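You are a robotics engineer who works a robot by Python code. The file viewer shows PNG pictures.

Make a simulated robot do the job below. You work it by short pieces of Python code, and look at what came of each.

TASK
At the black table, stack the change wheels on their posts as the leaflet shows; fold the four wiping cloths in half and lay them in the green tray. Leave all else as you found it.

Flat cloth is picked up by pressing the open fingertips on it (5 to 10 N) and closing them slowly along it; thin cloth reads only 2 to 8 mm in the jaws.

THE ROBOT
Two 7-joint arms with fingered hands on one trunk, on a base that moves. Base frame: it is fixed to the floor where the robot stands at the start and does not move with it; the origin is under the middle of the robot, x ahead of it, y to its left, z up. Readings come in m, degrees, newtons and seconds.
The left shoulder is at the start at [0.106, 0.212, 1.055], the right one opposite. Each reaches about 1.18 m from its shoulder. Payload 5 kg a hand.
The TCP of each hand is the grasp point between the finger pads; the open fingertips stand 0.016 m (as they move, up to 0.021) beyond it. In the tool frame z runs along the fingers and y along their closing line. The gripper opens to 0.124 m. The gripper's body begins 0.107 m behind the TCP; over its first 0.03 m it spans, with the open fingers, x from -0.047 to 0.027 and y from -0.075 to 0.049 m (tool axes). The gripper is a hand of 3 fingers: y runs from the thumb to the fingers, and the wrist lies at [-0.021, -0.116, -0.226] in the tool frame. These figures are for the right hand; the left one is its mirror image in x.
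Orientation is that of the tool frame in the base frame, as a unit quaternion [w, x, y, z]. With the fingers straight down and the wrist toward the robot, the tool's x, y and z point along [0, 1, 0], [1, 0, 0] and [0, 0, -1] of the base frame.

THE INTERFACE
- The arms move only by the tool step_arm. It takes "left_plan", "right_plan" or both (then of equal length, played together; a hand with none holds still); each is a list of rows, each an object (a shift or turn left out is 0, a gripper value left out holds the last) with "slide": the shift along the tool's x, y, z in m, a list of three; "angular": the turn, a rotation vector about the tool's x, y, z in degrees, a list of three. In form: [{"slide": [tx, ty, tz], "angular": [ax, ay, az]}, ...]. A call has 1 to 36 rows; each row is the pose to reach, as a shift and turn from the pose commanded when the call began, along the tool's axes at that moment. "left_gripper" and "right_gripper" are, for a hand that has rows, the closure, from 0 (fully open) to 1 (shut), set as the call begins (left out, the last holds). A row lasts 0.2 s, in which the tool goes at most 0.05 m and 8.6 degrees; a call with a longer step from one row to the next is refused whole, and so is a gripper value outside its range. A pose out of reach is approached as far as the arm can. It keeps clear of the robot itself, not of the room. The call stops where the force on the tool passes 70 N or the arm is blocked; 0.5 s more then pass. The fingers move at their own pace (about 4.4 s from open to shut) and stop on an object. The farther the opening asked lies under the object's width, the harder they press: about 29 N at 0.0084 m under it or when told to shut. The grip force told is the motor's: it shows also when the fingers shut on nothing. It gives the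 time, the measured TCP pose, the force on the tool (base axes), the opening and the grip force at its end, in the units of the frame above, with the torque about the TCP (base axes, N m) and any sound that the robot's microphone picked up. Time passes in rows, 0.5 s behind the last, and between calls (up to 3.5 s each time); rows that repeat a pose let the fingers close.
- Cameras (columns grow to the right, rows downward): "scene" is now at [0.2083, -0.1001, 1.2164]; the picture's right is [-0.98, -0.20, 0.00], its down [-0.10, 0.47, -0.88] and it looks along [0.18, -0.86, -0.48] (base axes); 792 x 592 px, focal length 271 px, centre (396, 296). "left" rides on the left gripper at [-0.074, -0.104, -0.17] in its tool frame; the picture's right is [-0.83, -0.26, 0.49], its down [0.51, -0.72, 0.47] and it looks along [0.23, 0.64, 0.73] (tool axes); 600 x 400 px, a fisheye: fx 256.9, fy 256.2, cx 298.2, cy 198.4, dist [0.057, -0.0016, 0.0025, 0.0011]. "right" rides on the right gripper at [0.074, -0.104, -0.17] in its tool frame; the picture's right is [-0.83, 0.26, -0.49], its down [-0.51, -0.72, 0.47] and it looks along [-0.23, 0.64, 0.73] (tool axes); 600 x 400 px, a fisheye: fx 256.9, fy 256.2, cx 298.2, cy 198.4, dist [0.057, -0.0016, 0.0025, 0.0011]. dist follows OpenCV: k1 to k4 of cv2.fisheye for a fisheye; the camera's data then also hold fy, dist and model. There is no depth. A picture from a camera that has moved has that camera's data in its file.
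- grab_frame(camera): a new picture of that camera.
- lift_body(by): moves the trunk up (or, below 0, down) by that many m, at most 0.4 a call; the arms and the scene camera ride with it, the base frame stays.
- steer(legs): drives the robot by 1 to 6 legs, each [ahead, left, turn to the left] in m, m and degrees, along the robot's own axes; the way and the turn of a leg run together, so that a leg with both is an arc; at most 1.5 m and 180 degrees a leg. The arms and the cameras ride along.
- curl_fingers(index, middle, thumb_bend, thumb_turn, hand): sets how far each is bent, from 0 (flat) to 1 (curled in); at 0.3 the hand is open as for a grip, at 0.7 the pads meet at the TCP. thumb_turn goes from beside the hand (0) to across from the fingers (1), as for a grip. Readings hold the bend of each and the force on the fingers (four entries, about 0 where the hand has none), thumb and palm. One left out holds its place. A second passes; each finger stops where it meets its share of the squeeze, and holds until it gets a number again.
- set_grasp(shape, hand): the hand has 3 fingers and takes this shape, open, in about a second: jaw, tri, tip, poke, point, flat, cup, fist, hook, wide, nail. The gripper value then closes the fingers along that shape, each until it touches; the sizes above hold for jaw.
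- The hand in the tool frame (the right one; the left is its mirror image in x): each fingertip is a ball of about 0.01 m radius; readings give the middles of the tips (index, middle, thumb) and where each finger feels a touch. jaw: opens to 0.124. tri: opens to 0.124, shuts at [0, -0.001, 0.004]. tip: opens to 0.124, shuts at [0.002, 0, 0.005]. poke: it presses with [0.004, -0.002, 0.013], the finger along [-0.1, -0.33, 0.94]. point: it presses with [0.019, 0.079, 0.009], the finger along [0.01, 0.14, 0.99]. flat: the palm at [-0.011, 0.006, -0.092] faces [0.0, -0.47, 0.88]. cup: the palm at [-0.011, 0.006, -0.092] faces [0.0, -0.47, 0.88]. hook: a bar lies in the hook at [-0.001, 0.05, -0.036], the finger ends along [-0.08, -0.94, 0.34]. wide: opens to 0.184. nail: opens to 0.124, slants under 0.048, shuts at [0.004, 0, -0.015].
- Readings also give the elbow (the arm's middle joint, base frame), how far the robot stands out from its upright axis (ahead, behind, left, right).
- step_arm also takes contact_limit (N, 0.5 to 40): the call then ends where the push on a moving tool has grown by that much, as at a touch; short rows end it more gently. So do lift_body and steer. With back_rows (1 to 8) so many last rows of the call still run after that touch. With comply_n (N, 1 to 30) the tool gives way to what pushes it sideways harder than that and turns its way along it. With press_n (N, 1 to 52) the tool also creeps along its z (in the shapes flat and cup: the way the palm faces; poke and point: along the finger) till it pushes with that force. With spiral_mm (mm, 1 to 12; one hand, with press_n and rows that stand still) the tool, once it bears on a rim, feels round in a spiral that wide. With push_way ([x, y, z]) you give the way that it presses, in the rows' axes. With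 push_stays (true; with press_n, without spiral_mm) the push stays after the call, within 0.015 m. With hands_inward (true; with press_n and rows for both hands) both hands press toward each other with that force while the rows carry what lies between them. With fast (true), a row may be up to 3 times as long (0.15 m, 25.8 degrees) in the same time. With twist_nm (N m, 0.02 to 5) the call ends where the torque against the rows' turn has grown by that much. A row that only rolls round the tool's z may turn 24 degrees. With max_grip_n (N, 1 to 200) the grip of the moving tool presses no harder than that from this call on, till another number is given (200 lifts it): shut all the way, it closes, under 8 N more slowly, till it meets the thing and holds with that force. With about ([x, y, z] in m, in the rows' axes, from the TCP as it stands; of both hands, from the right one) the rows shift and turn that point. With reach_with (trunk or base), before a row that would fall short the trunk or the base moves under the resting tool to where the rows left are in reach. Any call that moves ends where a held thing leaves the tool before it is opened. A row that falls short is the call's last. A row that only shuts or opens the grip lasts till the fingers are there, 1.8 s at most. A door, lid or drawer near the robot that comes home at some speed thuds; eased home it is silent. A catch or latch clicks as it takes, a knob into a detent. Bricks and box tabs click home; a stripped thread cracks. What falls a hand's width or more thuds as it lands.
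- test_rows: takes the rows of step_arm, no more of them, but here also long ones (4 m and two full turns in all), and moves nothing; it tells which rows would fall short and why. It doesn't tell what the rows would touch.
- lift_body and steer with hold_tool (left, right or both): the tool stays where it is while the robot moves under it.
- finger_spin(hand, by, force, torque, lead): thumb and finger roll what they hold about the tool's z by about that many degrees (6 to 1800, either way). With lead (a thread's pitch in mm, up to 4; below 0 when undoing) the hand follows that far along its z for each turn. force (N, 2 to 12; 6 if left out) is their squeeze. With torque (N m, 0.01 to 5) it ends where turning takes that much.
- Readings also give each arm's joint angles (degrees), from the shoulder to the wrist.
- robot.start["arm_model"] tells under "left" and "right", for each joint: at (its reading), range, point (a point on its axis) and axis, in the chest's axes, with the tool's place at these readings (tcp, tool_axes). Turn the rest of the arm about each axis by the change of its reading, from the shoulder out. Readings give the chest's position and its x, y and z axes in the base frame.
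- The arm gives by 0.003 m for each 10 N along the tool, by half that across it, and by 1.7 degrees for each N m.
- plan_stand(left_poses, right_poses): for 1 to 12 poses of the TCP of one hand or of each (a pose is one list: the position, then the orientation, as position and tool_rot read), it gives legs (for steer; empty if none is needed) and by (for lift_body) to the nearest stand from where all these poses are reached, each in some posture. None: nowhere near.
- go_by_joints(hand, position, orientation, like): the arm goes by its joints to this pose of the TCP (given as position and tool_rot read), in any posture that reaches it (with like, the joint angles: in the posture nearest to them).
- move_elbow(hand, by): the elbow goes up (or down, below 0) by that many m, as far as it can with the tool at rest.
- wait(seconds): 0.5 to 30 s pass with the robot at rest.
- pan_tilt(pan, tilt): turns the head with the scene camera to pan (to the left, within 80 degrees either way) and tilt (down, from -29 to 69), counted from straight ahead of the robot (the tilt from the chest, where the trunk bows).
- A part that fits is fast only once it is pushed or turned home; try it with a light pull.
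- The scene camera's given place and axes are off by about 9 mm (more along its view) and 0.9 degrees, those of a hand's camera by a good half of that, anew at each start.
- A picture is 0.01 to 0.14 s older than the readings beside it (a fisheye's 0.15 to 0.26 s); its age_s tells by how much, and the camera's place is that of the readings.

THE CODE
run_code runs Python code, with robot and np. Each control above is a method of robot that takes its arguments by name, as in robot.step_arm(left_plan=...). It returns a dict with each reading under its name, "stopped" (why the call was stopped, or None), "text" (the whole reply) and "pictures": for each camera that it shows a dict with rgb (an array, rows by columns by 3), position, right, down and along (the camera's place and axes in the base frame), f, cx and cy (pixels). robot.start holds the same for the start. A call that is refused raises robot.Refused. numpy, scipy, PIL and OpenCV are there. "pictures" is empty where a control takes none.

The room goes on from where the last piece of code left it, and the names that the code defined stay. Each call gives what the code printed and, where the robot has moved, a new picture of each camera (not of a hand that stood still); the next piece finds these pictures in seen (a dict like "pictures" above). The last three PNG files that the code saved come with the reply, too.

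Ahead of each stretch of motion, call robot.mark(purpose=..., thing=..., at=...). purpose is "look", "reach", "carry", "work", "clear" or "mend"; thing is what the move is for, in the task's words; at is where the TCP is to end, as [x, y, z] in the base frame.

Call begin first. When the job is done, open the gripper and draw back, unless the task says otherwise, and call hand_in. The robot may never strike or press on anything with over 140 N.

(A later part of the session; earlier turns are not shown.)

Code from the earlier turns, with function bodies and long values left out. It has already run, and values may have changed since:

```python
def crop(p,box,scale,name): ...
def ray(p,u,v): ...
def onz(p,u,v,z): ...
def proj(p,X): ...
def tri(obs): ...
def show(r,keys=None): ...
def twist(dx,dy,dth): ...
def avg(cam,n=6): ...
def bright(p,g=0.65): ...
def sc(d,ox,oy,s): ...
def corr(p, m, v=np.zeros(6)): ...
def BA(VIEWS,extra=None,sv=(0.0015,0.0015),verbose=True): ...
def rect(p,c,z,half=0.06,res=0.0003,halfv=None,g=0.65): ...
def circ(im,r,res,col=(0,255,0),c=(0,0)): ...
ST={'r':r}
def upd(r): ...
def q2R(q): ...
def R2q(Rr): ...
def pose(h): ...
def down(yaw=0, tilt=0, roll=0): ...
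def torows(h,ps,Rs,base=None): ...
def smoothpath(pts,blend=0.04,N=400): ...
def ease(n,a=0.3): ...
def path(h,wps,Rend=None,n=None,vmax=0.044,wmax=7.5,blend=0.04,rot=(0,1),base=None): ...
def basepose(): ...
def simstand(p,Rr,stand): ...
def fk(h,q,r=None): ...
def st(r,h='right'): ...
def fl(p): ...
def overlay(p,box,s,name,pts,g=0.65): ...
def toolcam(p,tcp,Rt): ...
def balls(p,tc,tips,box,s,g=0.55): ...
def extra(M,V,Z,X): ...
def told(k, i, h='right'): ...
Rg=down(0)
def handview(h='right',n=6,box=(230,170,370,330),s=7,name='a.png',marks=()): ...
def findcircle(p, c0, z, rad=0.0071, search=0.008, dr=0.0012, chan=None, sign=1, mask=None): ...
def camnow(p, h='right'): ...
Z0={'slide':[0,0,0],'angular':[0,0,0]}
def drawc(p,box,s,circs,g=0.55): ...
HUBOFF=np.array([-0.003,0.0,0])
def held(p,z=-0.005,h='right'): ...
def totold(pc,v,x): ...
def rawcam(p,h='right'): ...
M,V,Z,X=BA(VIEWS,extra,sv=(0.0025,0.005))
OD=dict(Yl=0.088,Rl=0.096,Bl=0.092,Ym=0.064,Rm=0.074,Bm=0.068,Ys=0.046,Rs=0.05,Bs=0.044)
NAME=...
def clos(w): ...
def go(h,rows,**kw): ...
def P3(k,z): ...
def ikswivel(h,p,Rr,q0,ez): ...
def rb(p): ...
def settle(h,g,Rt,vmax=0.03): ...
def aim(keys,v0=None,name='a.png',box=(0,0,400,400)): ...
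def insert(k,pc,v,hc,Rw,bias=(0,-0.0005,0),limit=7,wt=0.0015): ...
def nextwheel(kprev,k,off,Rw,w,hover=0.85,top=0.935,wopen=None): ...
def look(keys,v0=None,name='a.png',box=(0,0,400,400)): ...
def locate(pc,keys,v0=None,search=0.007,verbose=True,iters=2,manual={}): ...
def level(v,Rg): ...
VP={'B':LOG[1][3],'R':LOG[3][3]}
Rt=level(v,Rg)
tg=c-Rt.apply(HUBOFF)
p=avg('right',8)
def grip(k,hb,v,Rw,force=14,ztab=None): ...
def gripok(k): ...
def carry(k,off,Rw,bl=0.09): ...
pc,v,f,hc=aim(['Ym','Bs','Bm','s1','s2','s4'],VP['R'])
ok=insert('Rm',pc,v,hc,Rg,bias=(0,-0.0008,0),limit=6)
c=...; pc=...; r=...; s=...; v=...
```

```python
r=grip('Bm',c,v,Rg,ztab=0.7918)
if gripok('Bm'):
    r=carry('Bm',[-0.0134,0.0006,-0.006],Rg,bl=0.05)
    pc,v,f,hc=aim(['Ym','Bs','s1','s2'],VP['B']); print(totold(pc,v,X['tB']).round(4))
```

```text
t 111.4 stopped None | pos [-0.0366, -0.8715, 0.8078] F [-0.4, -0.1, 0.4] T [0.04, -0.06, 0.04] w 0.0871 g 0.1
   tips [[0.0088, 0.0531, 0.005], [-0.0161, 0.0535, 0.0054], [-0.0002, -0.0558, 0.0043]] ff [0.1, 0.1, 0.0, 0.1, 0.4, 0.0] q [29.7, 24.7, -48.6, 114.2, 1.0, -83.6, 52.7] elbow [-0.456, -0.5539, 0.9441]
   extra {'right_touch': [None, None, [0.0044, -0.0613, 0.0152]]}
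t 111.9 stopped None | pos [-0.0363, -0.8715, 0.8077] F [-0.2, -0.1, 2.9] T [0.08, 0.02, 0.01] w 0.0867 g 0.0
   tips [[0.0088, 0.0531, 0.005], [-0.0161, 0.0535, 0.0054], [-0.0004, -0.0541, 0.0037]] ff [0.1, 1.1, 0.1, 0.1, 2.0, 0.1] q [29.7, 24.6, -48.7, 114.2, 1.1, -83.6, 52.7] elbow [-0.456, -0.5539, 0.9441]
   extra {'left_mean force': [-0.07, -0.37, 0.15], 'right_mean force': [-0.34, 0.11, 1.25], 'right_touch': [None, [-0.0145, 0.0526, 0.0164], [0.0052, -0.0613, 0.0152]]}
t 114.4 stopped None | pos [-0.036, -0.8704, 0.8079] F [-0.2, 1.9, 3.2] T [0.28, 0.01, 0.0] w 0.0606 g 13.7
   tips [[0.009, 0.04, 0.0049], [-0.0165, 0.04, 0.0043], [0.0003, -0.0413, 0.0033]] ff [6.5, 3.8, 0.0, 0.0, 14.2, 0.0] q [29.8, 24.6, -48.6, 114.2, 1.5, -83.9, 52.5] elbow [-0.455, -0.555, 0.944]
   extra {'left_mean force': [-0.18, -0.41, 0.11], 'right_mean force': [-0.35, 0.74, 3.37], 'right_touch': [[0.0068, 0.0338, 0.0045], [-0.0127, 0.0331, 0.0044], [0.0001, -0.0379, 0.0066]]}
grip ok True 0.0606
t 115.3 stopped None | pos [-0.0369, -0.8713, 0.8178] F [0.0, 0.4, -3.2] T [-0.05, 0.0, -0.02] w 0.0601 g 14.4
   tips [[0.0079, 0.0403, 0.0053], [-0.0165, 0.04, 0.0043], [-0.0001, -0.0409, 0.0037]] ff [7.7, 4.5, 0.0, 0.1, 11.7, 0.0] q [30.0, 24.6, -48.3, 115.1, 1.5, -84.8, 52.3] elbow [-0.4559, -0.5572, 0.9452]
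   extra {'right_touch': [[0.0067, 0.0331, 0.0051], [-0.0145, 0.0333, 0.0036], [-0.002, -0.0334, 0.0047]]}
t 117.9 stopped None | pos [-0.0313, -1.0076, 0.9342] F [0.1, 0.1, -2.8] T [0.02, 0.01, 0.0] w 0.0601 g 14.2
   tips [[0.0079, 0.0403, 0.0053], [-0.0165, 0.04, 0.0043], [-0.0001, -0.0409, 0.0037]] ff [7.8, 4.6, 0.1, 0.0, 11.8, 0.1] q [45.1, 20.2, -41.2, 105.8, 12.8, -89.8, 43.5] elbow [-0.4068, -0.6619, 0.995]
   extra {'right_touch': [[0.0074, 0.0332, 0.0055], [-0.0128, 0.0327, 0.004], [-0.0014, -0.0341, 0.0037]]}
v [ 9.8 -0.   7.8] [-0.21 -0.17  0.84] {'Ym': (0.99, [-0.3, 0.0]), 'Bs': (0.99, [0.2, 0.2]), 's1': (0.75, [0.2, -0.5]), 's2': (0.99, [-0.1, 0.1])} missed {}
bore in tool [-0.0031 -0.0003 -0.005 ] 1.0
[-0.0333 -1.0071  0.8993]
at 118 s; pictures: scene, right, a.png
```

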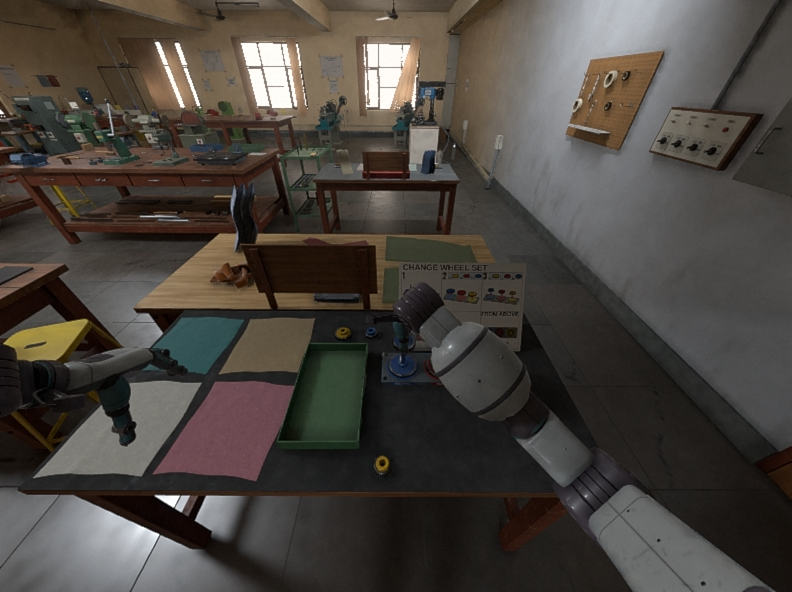

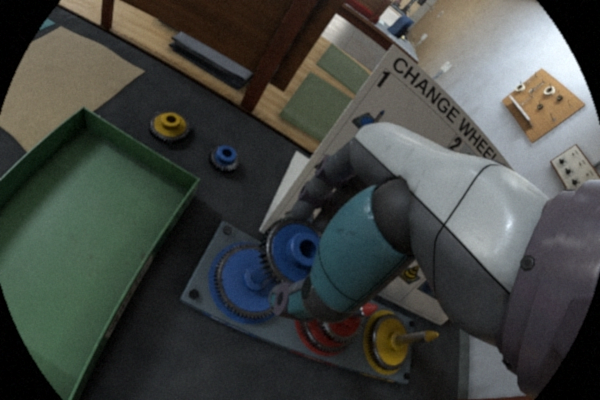

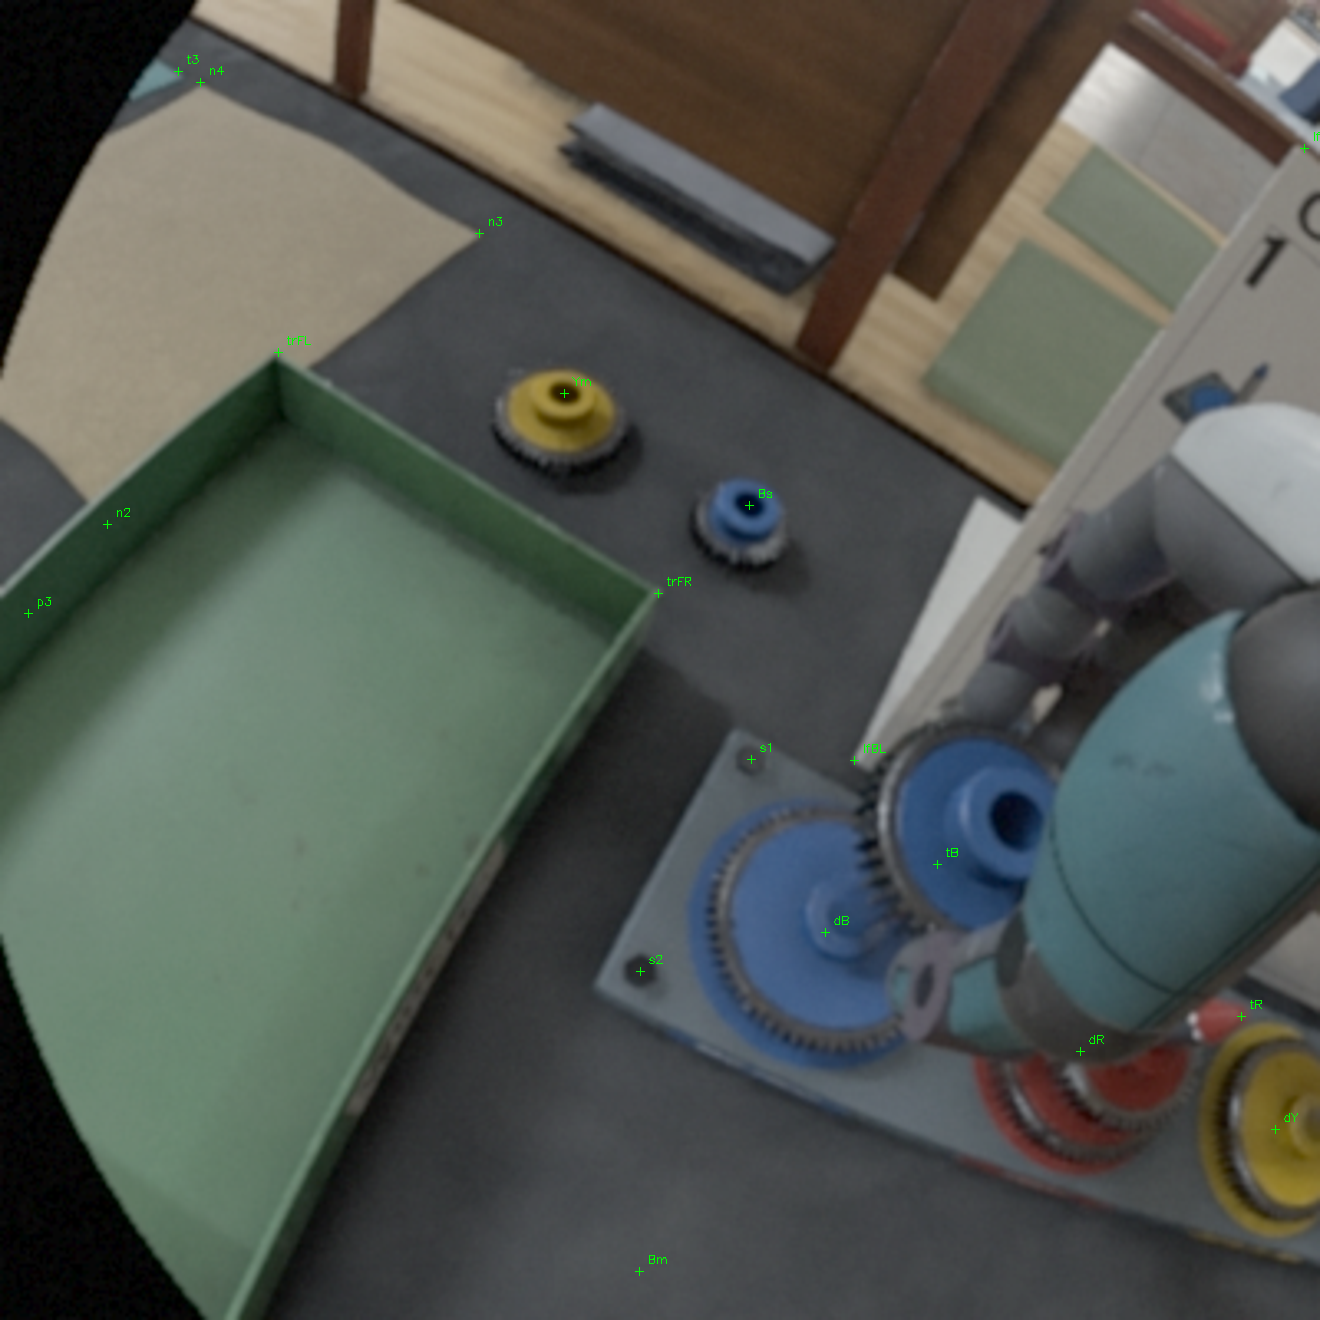

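```python
def insert(k,pc,v,hc,Rw,bias=(0,-0.0005,0),limit=6):
    tip=totold(pc,v,X['t'+k[0]])+bias; Rt=level(v,Rw)
    tgt=tip-Rt.apply(hc+[0,0,0.01]); seat=tip[2]-0.0933+0.0168+0.023*'lms'.index(k[1])
    p0,R0=pose('right'); z0=tip[2]+0.017
    zs=[(p0[2]+z0)/2+0.002,z0+0.003,z0-0.002,z0-0.007,z0-0.012,z0-0.017]
    n=max(1,int(np.ceil((zs[-1]-seat-0.006)/0.009))); zs+=list(np.linspace(zs[-1],seat+0.006,n+1)[1:])+[seat+0.003,seat+0.0005,seat-0.0015,seat-0.003,seat-0.0045,seat-0.006]
    ps=[np.array([tgt[0],tgt[1],z]) for z in zs]; ps[0][:2]=0.3*p0[:2]+0.7*ps[0][:2]
    r=go('right',torows('right',ps,[Rt]*len(ps)),contact_limit=limit); r2=dict(r); r2['stopped']=str(r['stopped'])[:18]
    st({a:c for a,c in r2.items() if not a.startswith('stopped in')}); print('seat expected',round(seat,4),'aim',tgt[:2].round(4))
    return abs(pose('right')[0][2]-seat)<0.004
ok=insert('Bm',pc,v,hc,Rg,bias=(-0.0003,-0.0006,0)); print(ok)
if ok:
    Ry=down(35)
    r=nextwheel('Bm','Ym',np.array([-0.014,0.003,-0.006]),Ry,0.082,hover=0.87,top=0.93)
    pc,v=look(['Ym','Bs'],VP['B'])
    hb=totold(pc,v,X['Ym']); c,s=findcircle(pc,hb,hb[2],0.0071,0.003,0.0016); print(hb,c,s)
```

```text
t 122.8 stopped stopped in row 17  | pos [-0.0301, -1.0075, 0.8468] F [0.3, 0.4, -2.2] T [0.0, -0.02, 0.01] w 0.0595 g 13.8
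   tips [[0.0086, 0.0397, 0.0049], [-0.0161, 0.0404, 0.0055], [-0.0001, -0.0409, 0.0037]] ff [7.9, 4.8, 0.0, 0.0, 12.7, 0.0] q [40.7, 20.1, -43.3, 100.0, 9.1, -80.6, 44.6] elbow [-0.4099, -0.6329, 0.9742]
   extra {'right_touch': [[0.0072, 0.0322, 0.0046], [-0.0137, 0.0329, 0.0043], [-0.0032, -0.0331, 0.0039]]}
seat expected 0.8458 aim [-0.0305 -1.0075]
True
released 0.0818 [-0.2, 0.0, -0.2] [0.1, 0.0, 0.0, 0.0, 0.0, 0.0]
t 127.1 stopped None | pos [0.2012, -1.1208, 0.8633] F [-0.1, 0.2, -0.2] T [-0.05, -0.02, -0.02] w 0.0818 g 0.1
   tips [[0.009, 0.0496, 0.005], [-0.0163, 0.0511, 0.0051], [0.0, -0.0514, 0.0036]] ff [0.1, 0.1, 0.1, 0.0, 0.0, 0.0] q [62.1, -1.4, -48.2, 56.9, 31.4, -58.6, 5.3] elbow [-0.2111, -0.7431, 1.0769]
v [12.1  0.4  7.9] [-0.23 -0.2   0.93] {'Ym': (1.0, [-0.2, 0.1]), 'Bs': (1.0, [0.3, -0.1])} missed {}
[ 0.1981228  -1.1263748   0.81189294] [ 0.19805055 -1.12663904  0.81189294] 0.9979309474055361
at 127 s; pictures: scene, right, a.png
```

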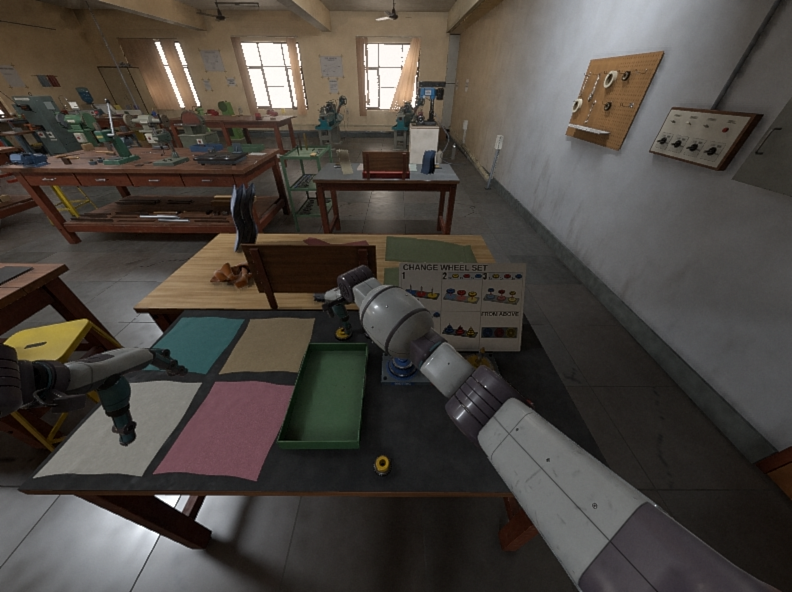

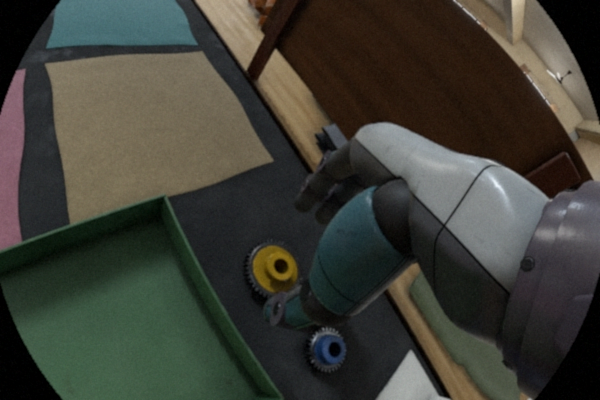

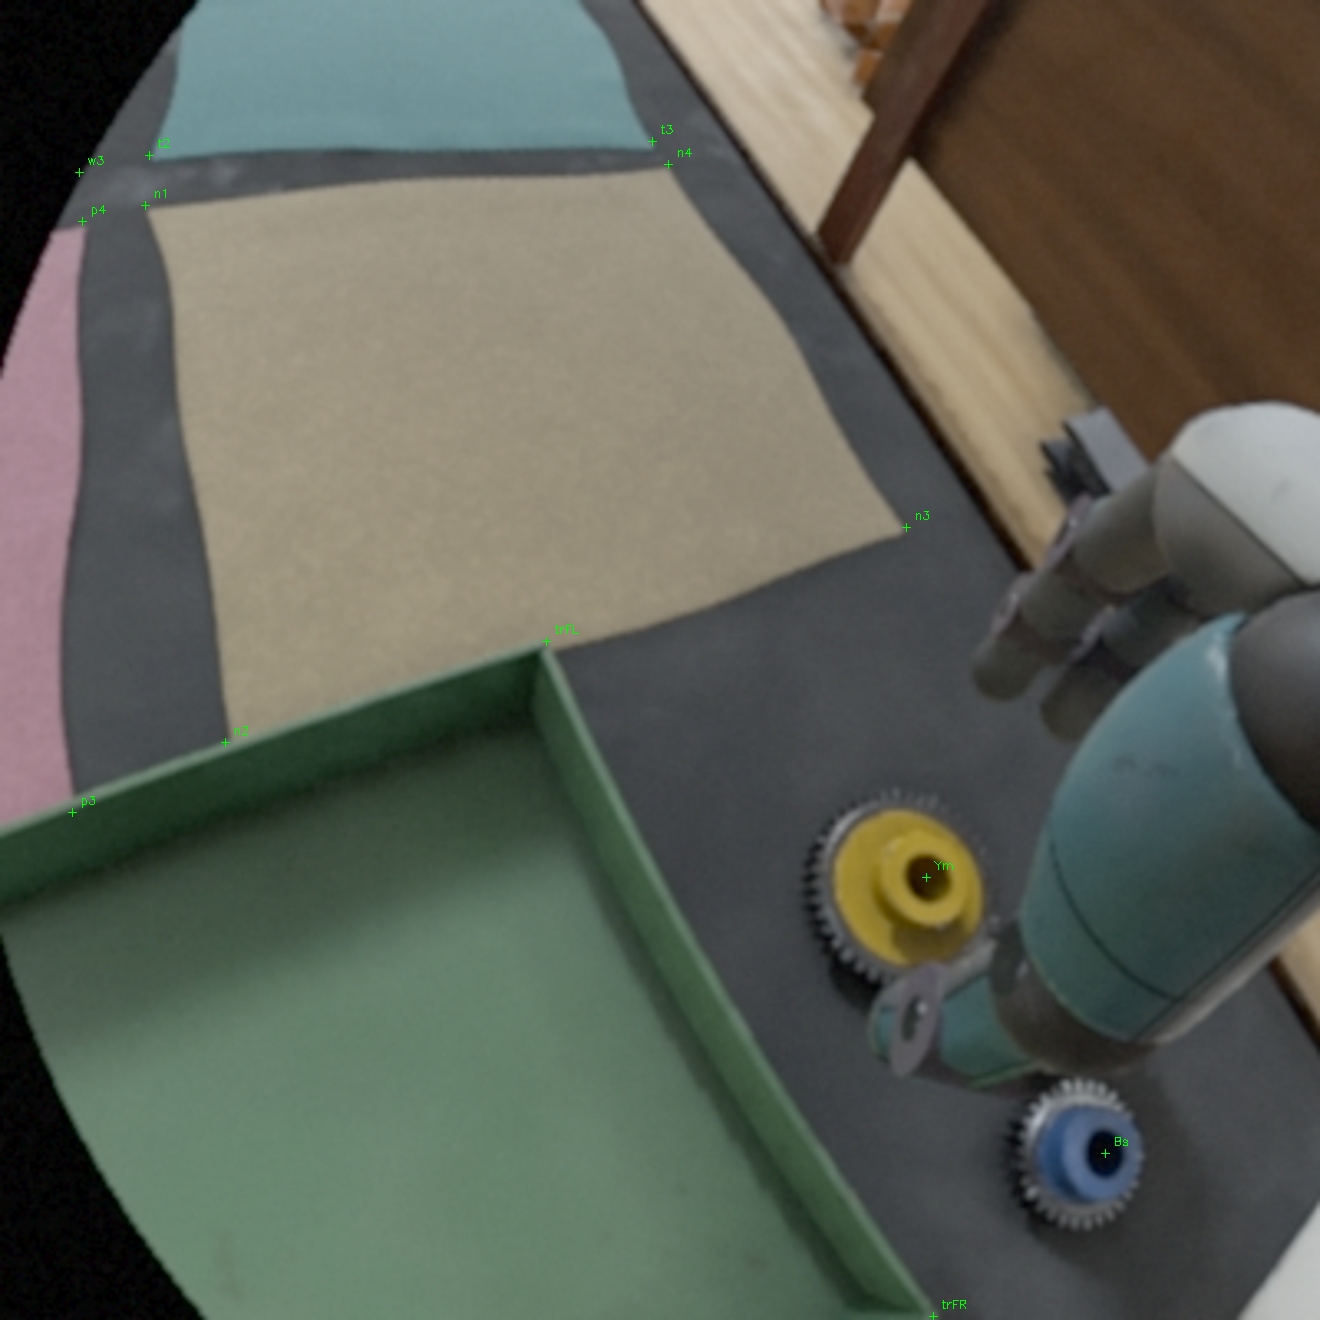

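```python
def W(a,l,z):
    b,Rb=basepose(); return b+Rb.apply([a,l,z])
def carry(k,off,Rw,bl=0.09,via=None):
    tip=X['t'+k[0]]+np.array(off); tgt=tip-Rw.apply(HUBOFF); tgt[2]=tip[2]+0.033
    robot.mark(purpose='carry',thing=NAME[k],at=fl([tgt[0],tgt[1],tip[2]-0.077+0.023*'lms'.index(k[1])]))
    p0,R0=pose('right'); w0=ST['r']['right_width']
    r=upd(robot.step_arm(right_plan=torows('right',[p0+[0,0,0.004],p0+[0,0,0.011]],[R0]*2))); st(r)
    t=r.get('right_touch',[None]*3)
    if r['stopped'] or abs(r['right_width']-w0)>0.003 or any(x is None or x[2]>0.0085 for x in t): raise RuntimeError('grip doubtful')
    p0,R0=pose('right'); top=np.r_[p0[:2],tgt[2]+0.01]
    wp=[top]+([np.r_[via[:2],top[2]]] if via is not None else [])+[tgt+[0,0,0.01],tgt]
    r=go('right',path('right',wp,Rw,vmax=0.034,blend=[bl]+([0.09] if via is not None else [])+[0.03],rot=(0.2,0.9))); st(r)
    if r['stopped']: raise RuntimeError('stopped')
    return r
r=grip('Ym',c,v,Ry,ztab=0.7895)
if gripok('Ym'):
    r=carry('Ym',[-0.0128,0.002,-0.005],Rg,bl=0.06,via=W(0.70,0.10,0))
    pc,v,f,hc=aim(['Bs','s1','s2','s4','Rs'],VP['R']); print(totold(pc,v,X['tY']).round(4))
```

```text
t 128.0 stopped None | pos [0.2001, -1.1247, 0.8064] F [-0.1, -0.1, 0.0] T [0.01, 0.0, 0.02] w 0.0818 g 0.0
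   tips [[0.009, 0.0496, 0.005], [-0.0163, 0.0511, 0.0051], [0.0, -0.0514, 0.0036]] ff [0.0, 0.0, 0.0, 0.0, 0.0, 0.0] q [64.4, -0.9, -57.6, 49.2, 37.6, -49.7, 7.1] elbow [-0.211, -0.751, 1.0881]
t 128.6 stopped None | pos [0.1998, -1.125, 0.806] F [0.0, -0.5, 3.2] T [0.12, 0.08, 0.01] w 0.0818 g 0.1
   tips [[0.009, 0.0496, 0.005], [-0.0163, 0.0511, 0.0051], [0.0, -0.0514, 0.0036]] ff [0.0, 0.1, 0.0, 0.0, 3.4, 0.0] q [64.4, -1.1, -57.5, 48.6, 37.8, -49.6, 6.8] elbow [-0.209, -0.7511, 1.0891]
   extra {'left_mean force': [-0.42, -0.52, 0.11], 'right_mean force': [-0.18, -0.01, 1.8], 'right_touch': [None, None, [0.0046, -0.0578, 0.0149]]}
t 131.6 stopped None | pos [0.1999, -1.1247, 0.8064] F [-1.1, 1.9, 4.0] T [0.07, 0.1, 0.0] w 0.0556 g 14.0
   tips [[0.0089, 0.0368, 0.0053], [-0.0156, 0.0383, 0.0054], [0.0007, -0.0402, 0.0046]] ff [7.5, 3.9, 0.0, 0.1, 14.5, 0.0] q [64.5, -1.1, -57.5, 48.7, 37.9, -49.9, 6.7] elbow [-0.209, -0.7511, 1.0891]
   extra {'right_touch': [[0.0054, 0.0303, 0.0048], [-0.0147, 0.0297, 0.0046], [0.0006, -0.0352, 0.0071]]}
grip ok True 0.0556
t 132.5 stopped None | pos [0.1998, -1.1251, 0.8148] F [-0.4, 0.1, -3.0] T [-0.02, -0.06, 0.0] w 0.0546 g 14.0
   tips [[0.0078, 0.0366, 0.0051], [-0.0156, 0.0383, 0.0054], [0.0006, -0.0389, 0.0035]] ff [8.5, 4.3, 0.0, 0.0, 12.4, 0.0] q [64.5, -0.6, -57.3, 50.3, 37.5, -50.7, 7.4] elbow [-0.213, -0.752, 1.0892]
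   extra {'right_touch': [[0.0059, 0.0312, 0.0045], [-0.016, 0.0312, 0.0042], [-0.002, -0.0317, 0.0056]]}
t 137.8 stopped None | pos [-0.266, -1.042, 0.9372] F [-0.1, 0.2, -3.0] T [-0.06, -0.03, 0.0] w 0.055 g 13.5
   tips [[0.0097, 0.0373, 0.0048], [-0.0156, 0.0383, 0.0054], [0.0006, -0.0389, 0.0035]] ff [8.4, 5.0, 0.0, 0.0, 12.6, 0.0] q [44.0, 48.2, -38.7, 108.7, 33.6, -73.1, 41.0] elbow [-0.6139, -0.621, 1.0922]
   extra {'right_touch': [[0.0052, 0.0318, 0.0041], [-0.0139, 0.0311, 0.0042], [-0.002, -0.0329, 0.0056]]}
v [13.3  0.5  9.4] [-0.05 -0.31  0.64] {'Bs': (0.98, [0.1, 3.1]), 's2': (0.75, [-0.2, -0.2]), 's4': (0.99, [0.0, 0.1])} missed {'s1': 0.31}
bore in tool [-0.0032 -0.0013 -0.005 ] 1.0
[-0.2729 -1.0443  0.8985]
at 138 s; pictures: scene, right, a.png
```

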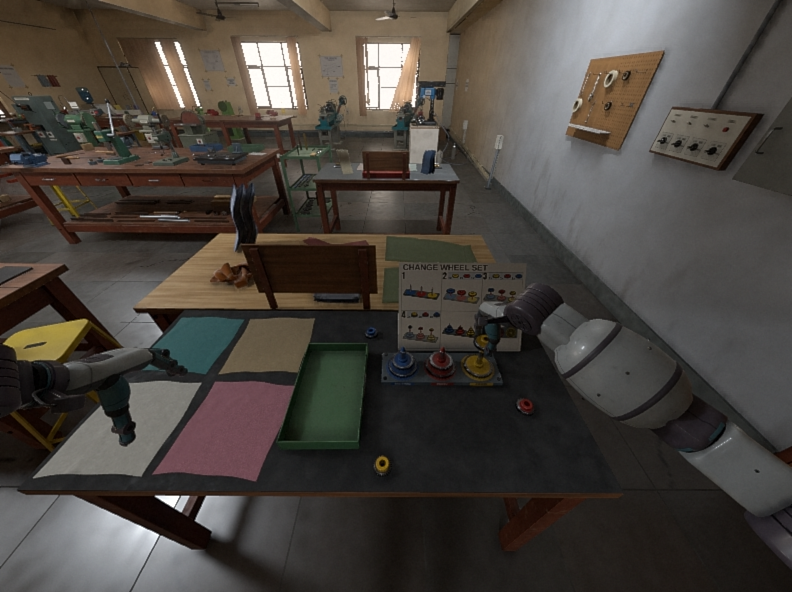

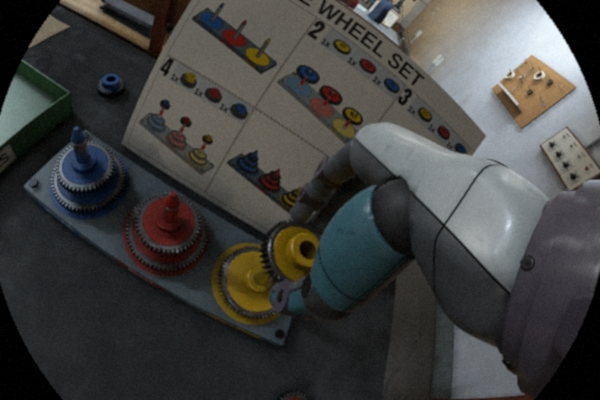

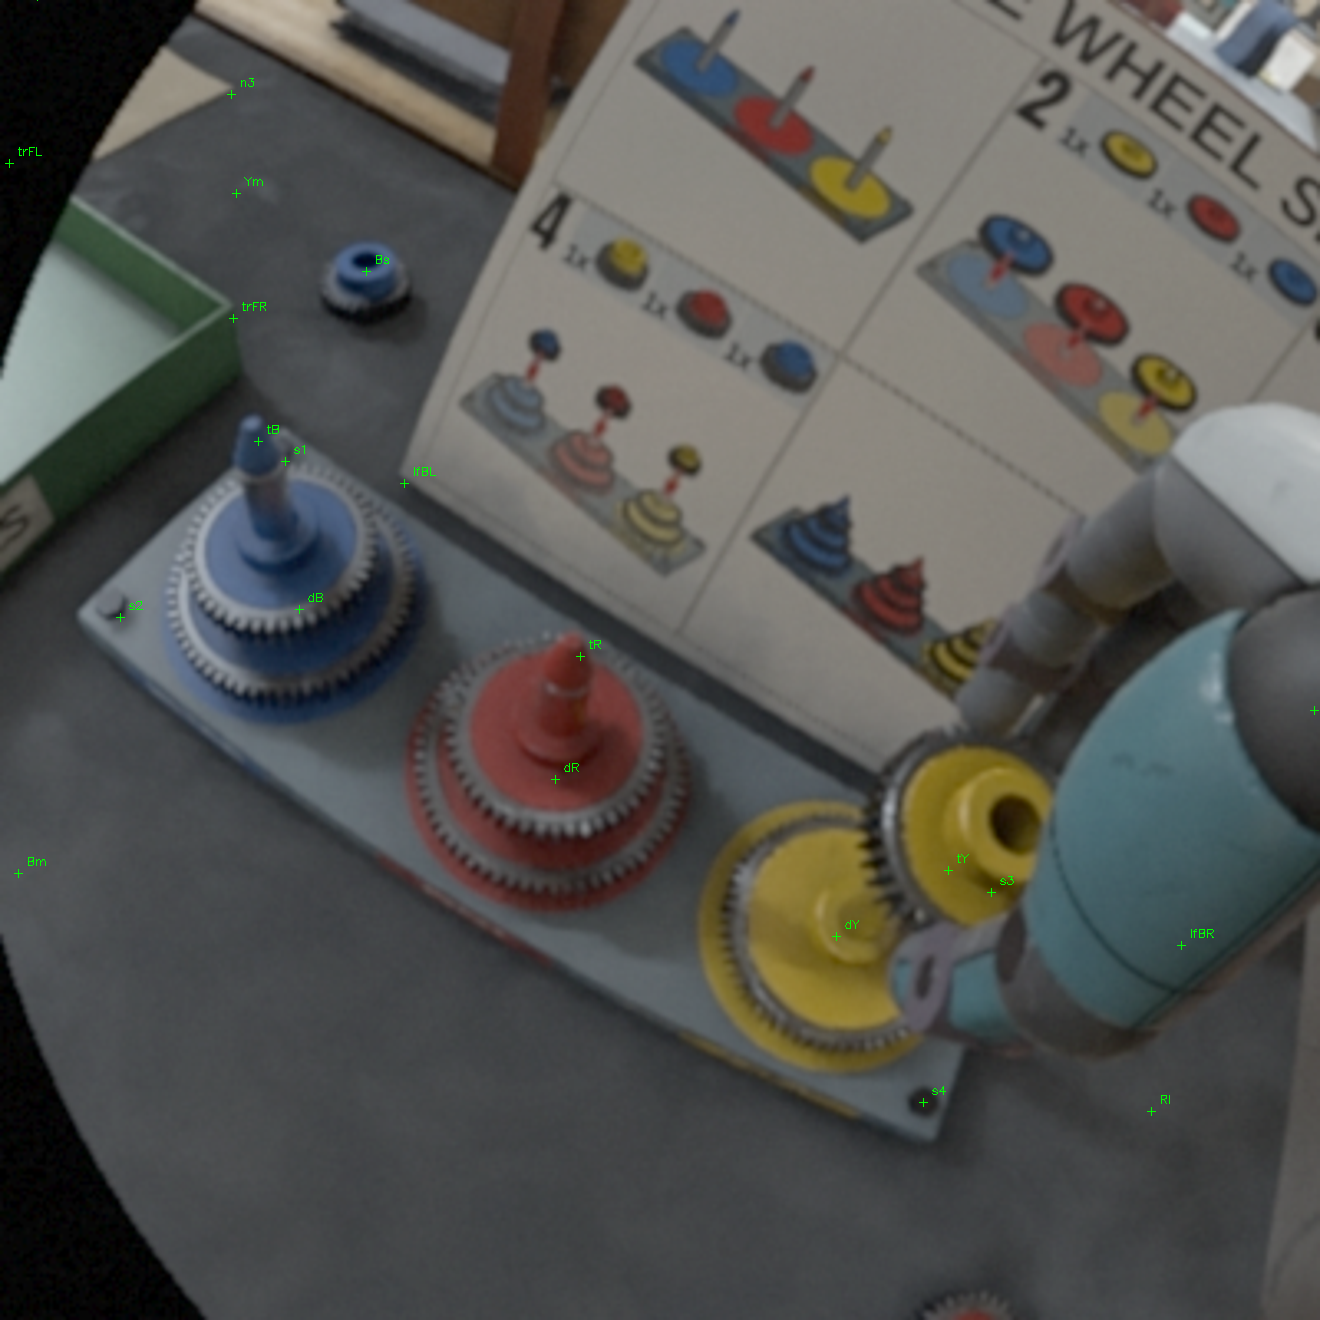

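```python
man=sc(dict(s2=(111,606),tB=(251,421),tR=(573,639),trFR=(232,307),lfBL=(404,472)),0,0,3.3)
v,f=locate(pc,['Bs','s4'],VP['R'],manual=man); print(totold(pc,v,X['tY']).round(4))
overlay(corr(pc,np.zeros(6),v),(0,50,340,370),4,'a.png',X)
VP['Y']=v
```

```text
v [9.  0.3 2.9] [-0.19 -0.53  0.98] {'s2': (1.0, [0.4, -0.8]), 'tB': (1.0, [-0.1, 0.2]), 'tR': (1.0, [0.1, 0.2]), 'trFR': (1.0, [-0.1, -0.2]), 'lfBL': (1.0, [-0.7, 0.2]), 'Bs': (0.98, [-0.1, 0.0]), 's4': (0.99, [0.1, -0.1])} missed {}
[-0.27   -1.0433  0.905 ]
at 138 s; pictures: a.png
```

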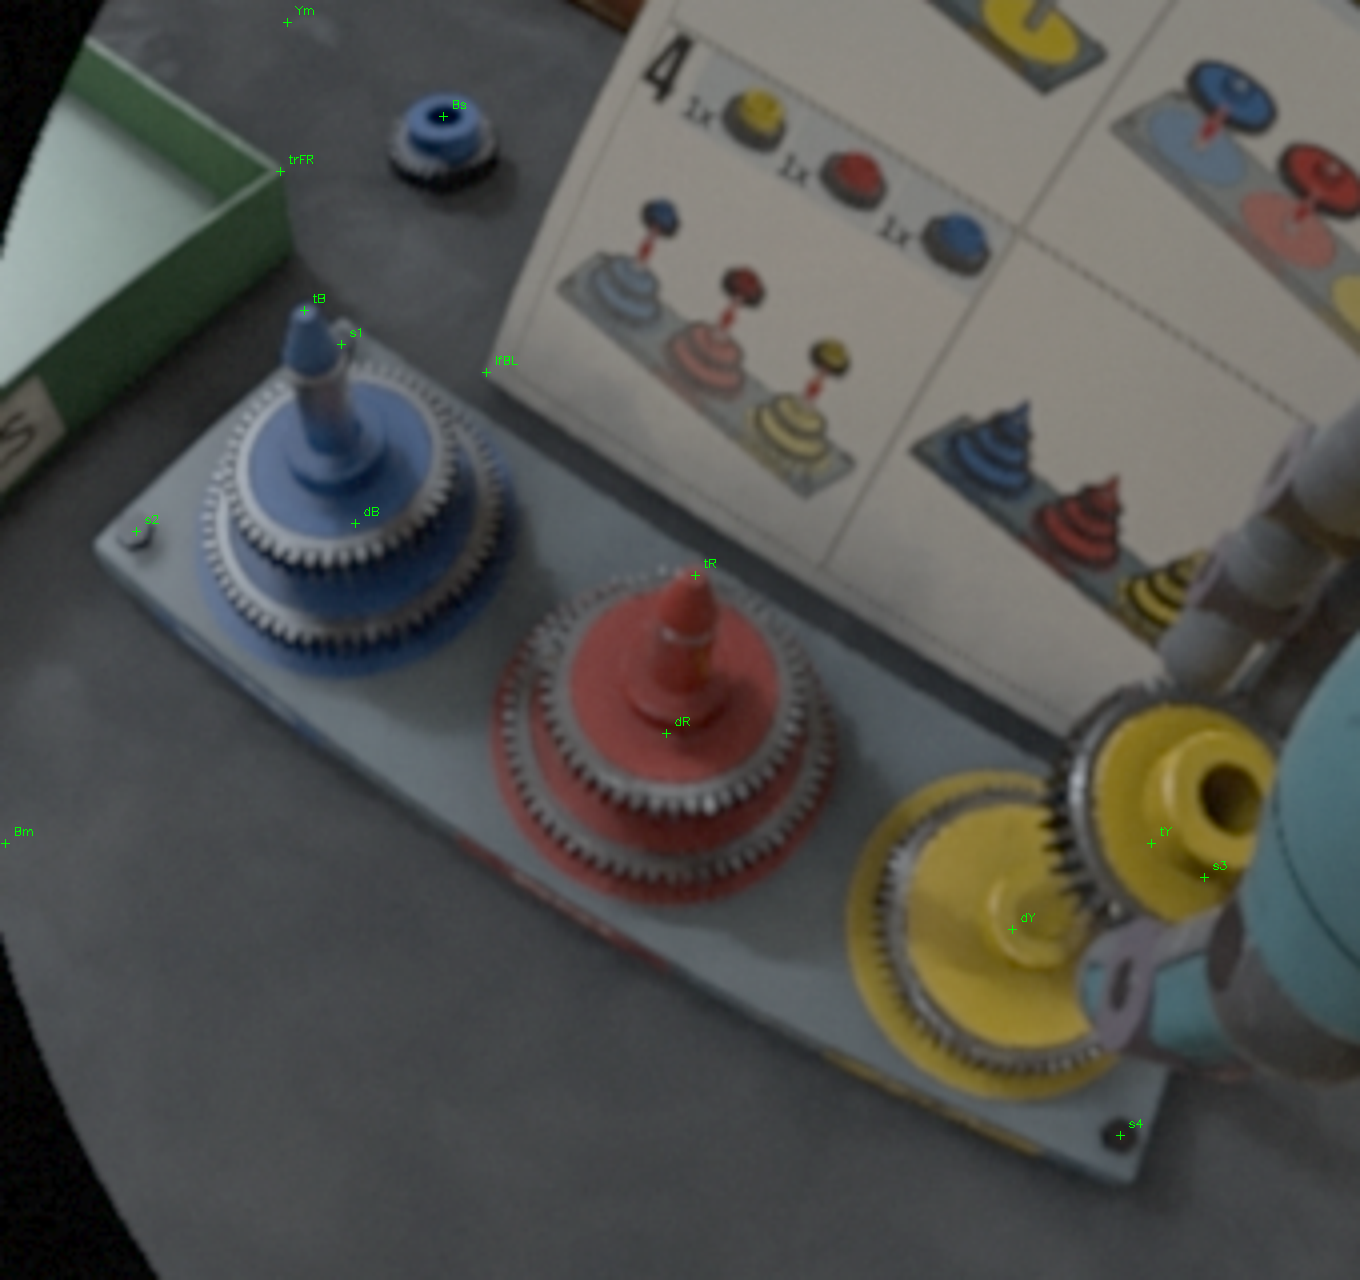

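```python
ok=insert('Ym',pc,v,hc,Rg,bias=(0.0003,-0.0006,-0.001)); print(ok)
if ok:
    r=nextwheel('Ym','Rs',np.array([-0.013,0.002,-0.004]),Rg,0.070,wopen=0.076,hover=0.865,top=0.932)
    pc,v=look(['Rs','s4','Ys'],VP['Y'])
    hb=totold(pc,v,X['Rs']); c,s=findcircle(pc,hb,hb[2],0.0071,0.003,0.0016); print(hb,c,s)
```

```text
t 142.7 stopped stopped in row 18  | pos [-0.2667, -1.0441, 0.8499] F [-0.1, 0.7, -0.7] T [0.02, -0.02, 0.02] w 0.0556 g 13.6
   tips [[0.0097, 0.0373, 0.0048], [-0.0162, 0.0375, 0.0054], [0.0011, -0.04, 0.0038]] ff [8.5, 4.5, 0.1, 0.0, 13.6, 0.1] q [39.6, 45.3, -40.5, 102.5, 28.1, -66.4, 40.9] elbow [-0.598, -0.605, 1.0613]
   extra {'right_touch': [[0.0065, 0.0291, 0.0052], [-0.0151, 0.0295, 0.0053], [-0.0014, -0.0315, 0.0043]]}
seat expected 0.8505 aim [-0.2663 -1.0446]
True
released 0.0755 [0.0, 0.1, 0.2] [0.0, 0.0, 0.0, 0.1, 0.1, 0.1]
t 146.6 stopped None | pos [-0.3941, -0.9306, 0.8608] F [0.1, -0.1, 0.1] T [0.02, 0.02, 0.0] w 0.0705 g 0.1
   tips [[0.0072, 0.0435, 0.0056], [-0.0159, 0.0455, 0.0051], [0.0004, -0.0467, 0.0038]] ff [0.0, 0.0, 0.1, 0.0, 0.0, 0.0] q [20.1, 66.4, -31.1, 117.0, 33.1, -54.8, 47.0] elbow [-0.724, -0.494, 1.1589]
v [9.3 1.  2.8] [-0.23 -0.57  0.88] {'Rs': (0.97, [-0.2, 0.1]), 's4': (0.66, [0.2, -0.1])} missed {}
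[-0.39643646 -0.93186321  0.81771082] [-0.39657085 -0.93201567  0.81771082] 0.9740753261375031
at 147 s; pictures: scene, right, a.png
```

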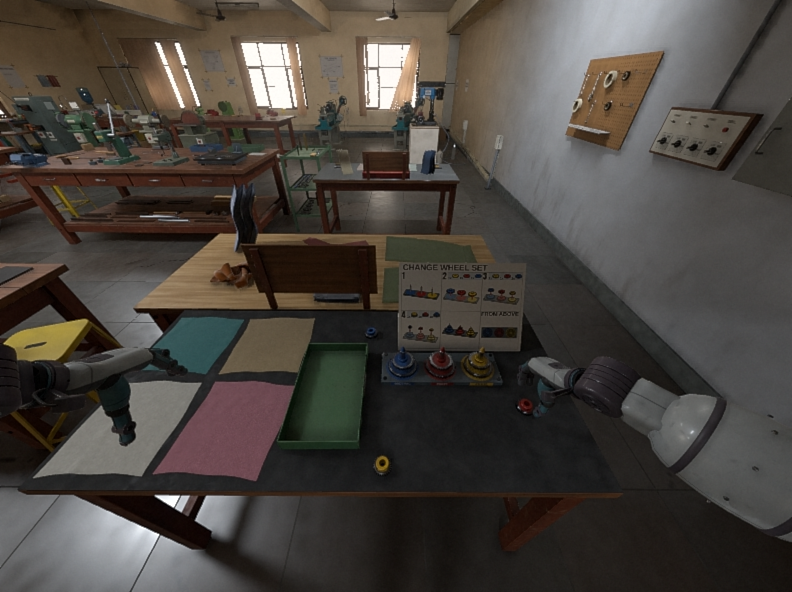

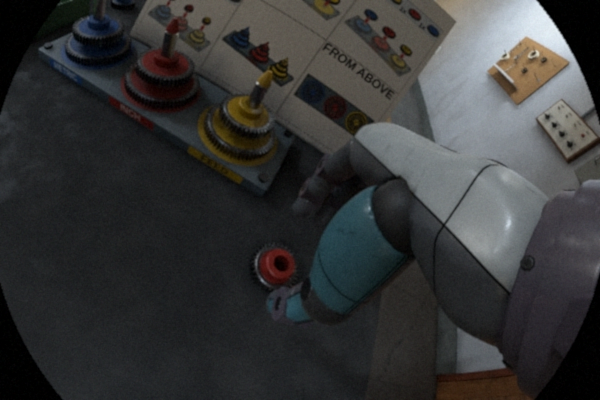

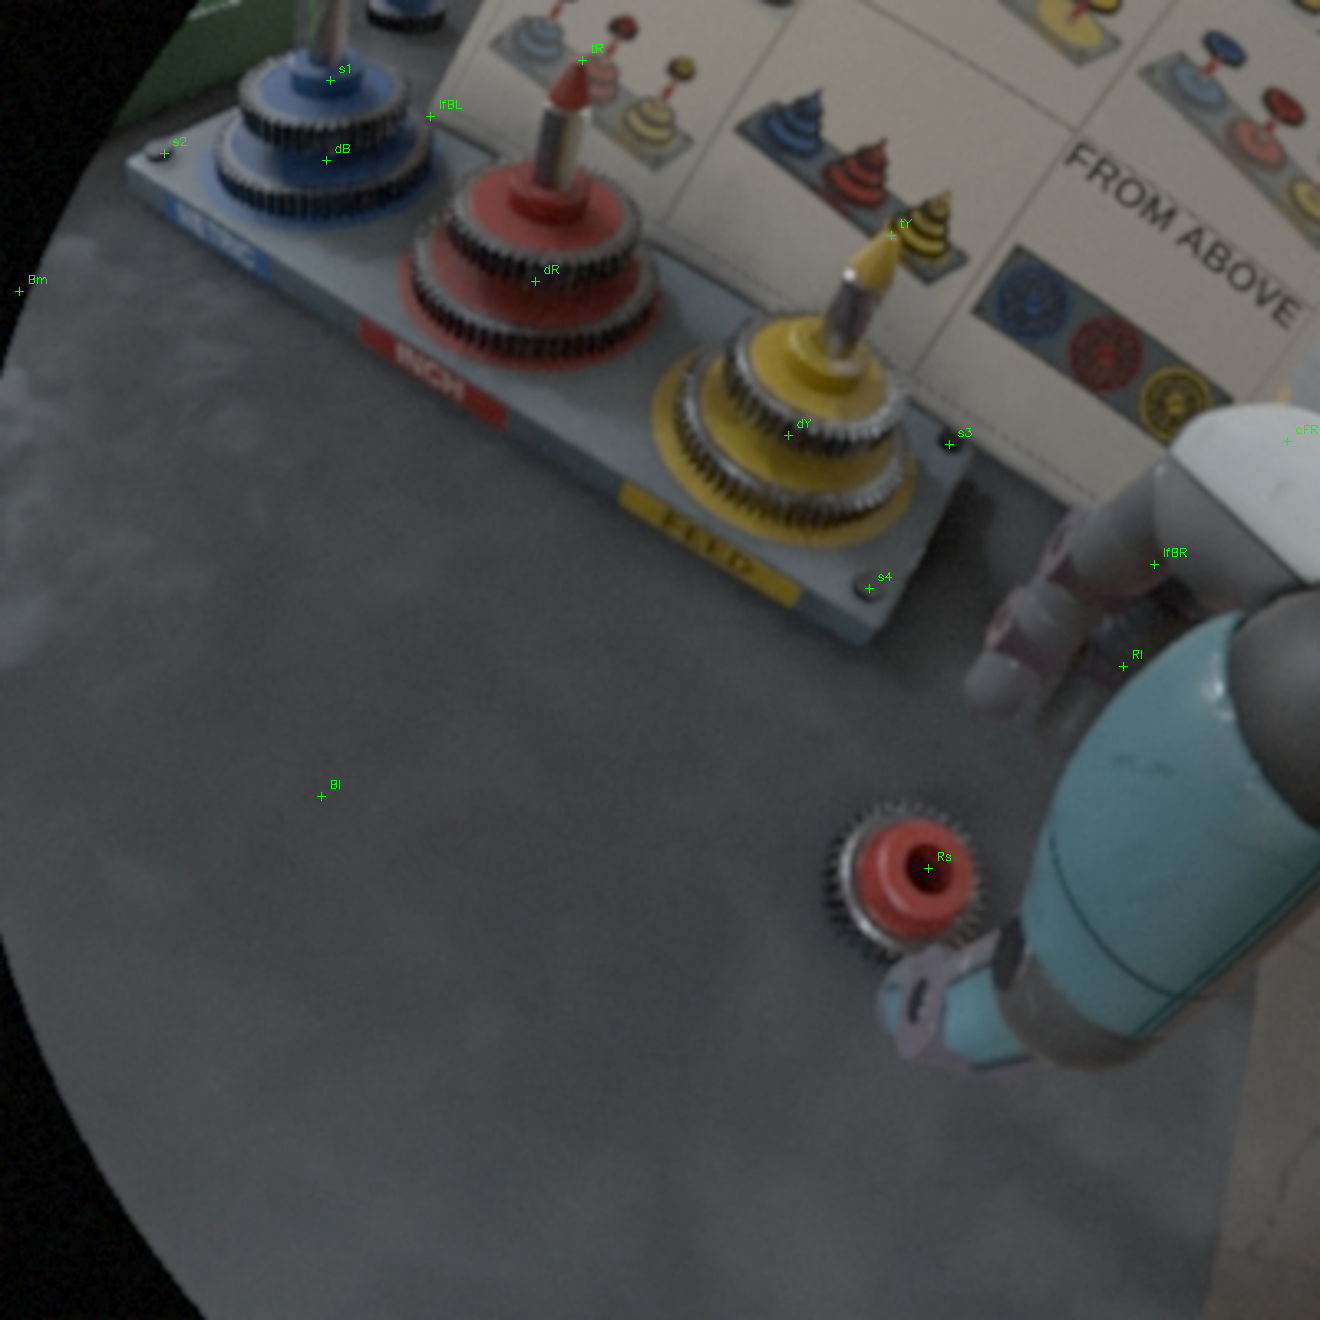

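```python
r=grip('Rs',c,v,Rg,ztab=0.7950,force=11)
if gripok('Rs'):
    r=carry('Rs',[-0.0128,0.0015,-0.005],Rg,bl=0.06)
    pc,v,f,hc=aim(['Bs','s1','s2','s4'],VP['R']); print(totold(pc,v,X['tR']).round(4))
```

```text
t 147.4 stopped None | pos [-0.3931, -0.931, 0.8126] F [-0.3, -1.0, 2.7] T [0.12, 0.04, 0.02] w 0.0702 g 0.1
   tips [[0.0072, 0.0435, 0.0056], [-0.0159, 0.0455, 0.0051], [0.0004, -0.0467, 0.0038]] ff [0.1, 0.3, 0.0, 0.1, 2.3, 0.1] q [19.5, 63.3, -33.7, 112.9, 29.2, -52.2, 46.7] elbow [-0.711, -0.492, 1.1351]
   extra {'right_touch': [None, None, [0.0046, -0.0521, 0.0159]]}
t 149.6 stopped None | pos [-0.3927, -0.9318, 0.8131] F [0.1, -0.8, 5.7] T [0.04, -0.03, -0.06] w 0.0413 g 10.8
   tips [[0.0087, 0.0269, 0.0043], [-0.0159, 0.0295, 0.004], [-0.0004, -0.035, 0.0022]] ff [11.1, 1.8, 0.1, 0.1, 13.1, 0.0] q [19.5, 63.2, -33.6, 112.9, 29.0, -52.0, 46.9] elbow [-0.711, -0.492, 1.134]
   extra {'left_mean force': [0.14, -0.71, -0.04], 'right_mean force': [-0.05, -0.74, 5.33], 'right_touch': [[0.0092, 0.0228, 0.0092], [-0.0134, 0.0209, 0.0045], [-0.0001, -0.0297, 0.0069]]}
grip ok True 0.0413
t 150.5 stopped None | pos [-0.3926, -0.9318, 0.8222] F [0.3, -0.2, -1.3] T [0.03, 0.04, -0.03] w 0.0404 g 10.7
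   tips [[0.0087, 0.0269, 0.0043], [-0.0159, 0.0295, 0.004], [-0.0011, -0.0347, 0.004]] ff [8.5, 2.0, 0.0, 0.0, 10.2, 0.1] q [19.8, 63.8, -33.2, 113.8, 29.8, -52.9, 46.8] elbow [-0.714, -0.493, 1.1389]
   extra {'right_touch': [[0.0064, 0.0215, 0.0049], [-0.0146, 0.0211, 0.0055], [-0.0017, -0.0276, 0.0042]]}
t 153.6 stopped None | pos [-0.15, -1.0246, 0.9359] F [0.0, -0.2, -1.5] T [0.03, 0.01, 0.01] w 0.0404 g 11.1
   tips [[0.0087, 0.0269, 0.0043], [-0.0159, 0.0295, 0.004], [0.0001, -0.0347, 0.0037]] ff [8.8, 1.5, 0.0, 0.1, 9.9, 0.0] q [47.2, 37.1, -43.5, 109.3, 25.5, -81.4, 46.2] elbow [-0.5351, -0.658, 1.053]
   extra {'right_touch': [[0.0063, 0.0214, 0.0045], [-0.0142, 0.0208, 0.0045], [-0.0005, -0.0268, 0.005]]}
v [10.5 -0.4  4.3] [-0.14 -0.24  0.86] {'Bs': (0.99, [-0.2, 0.1]), 's1': (0.93, [0.3, -0.2]), 's2': (0.91, [-0.1, 0.1]), 's4': (0.95, [-0.1, -0.0])} missed {}
bore in tool [-0.0028 -0.0038 -0.005 ] 1.0
[-0.1525 -1.0252  0.9028]
at 154 s; pictures: scene, right, a.png
```

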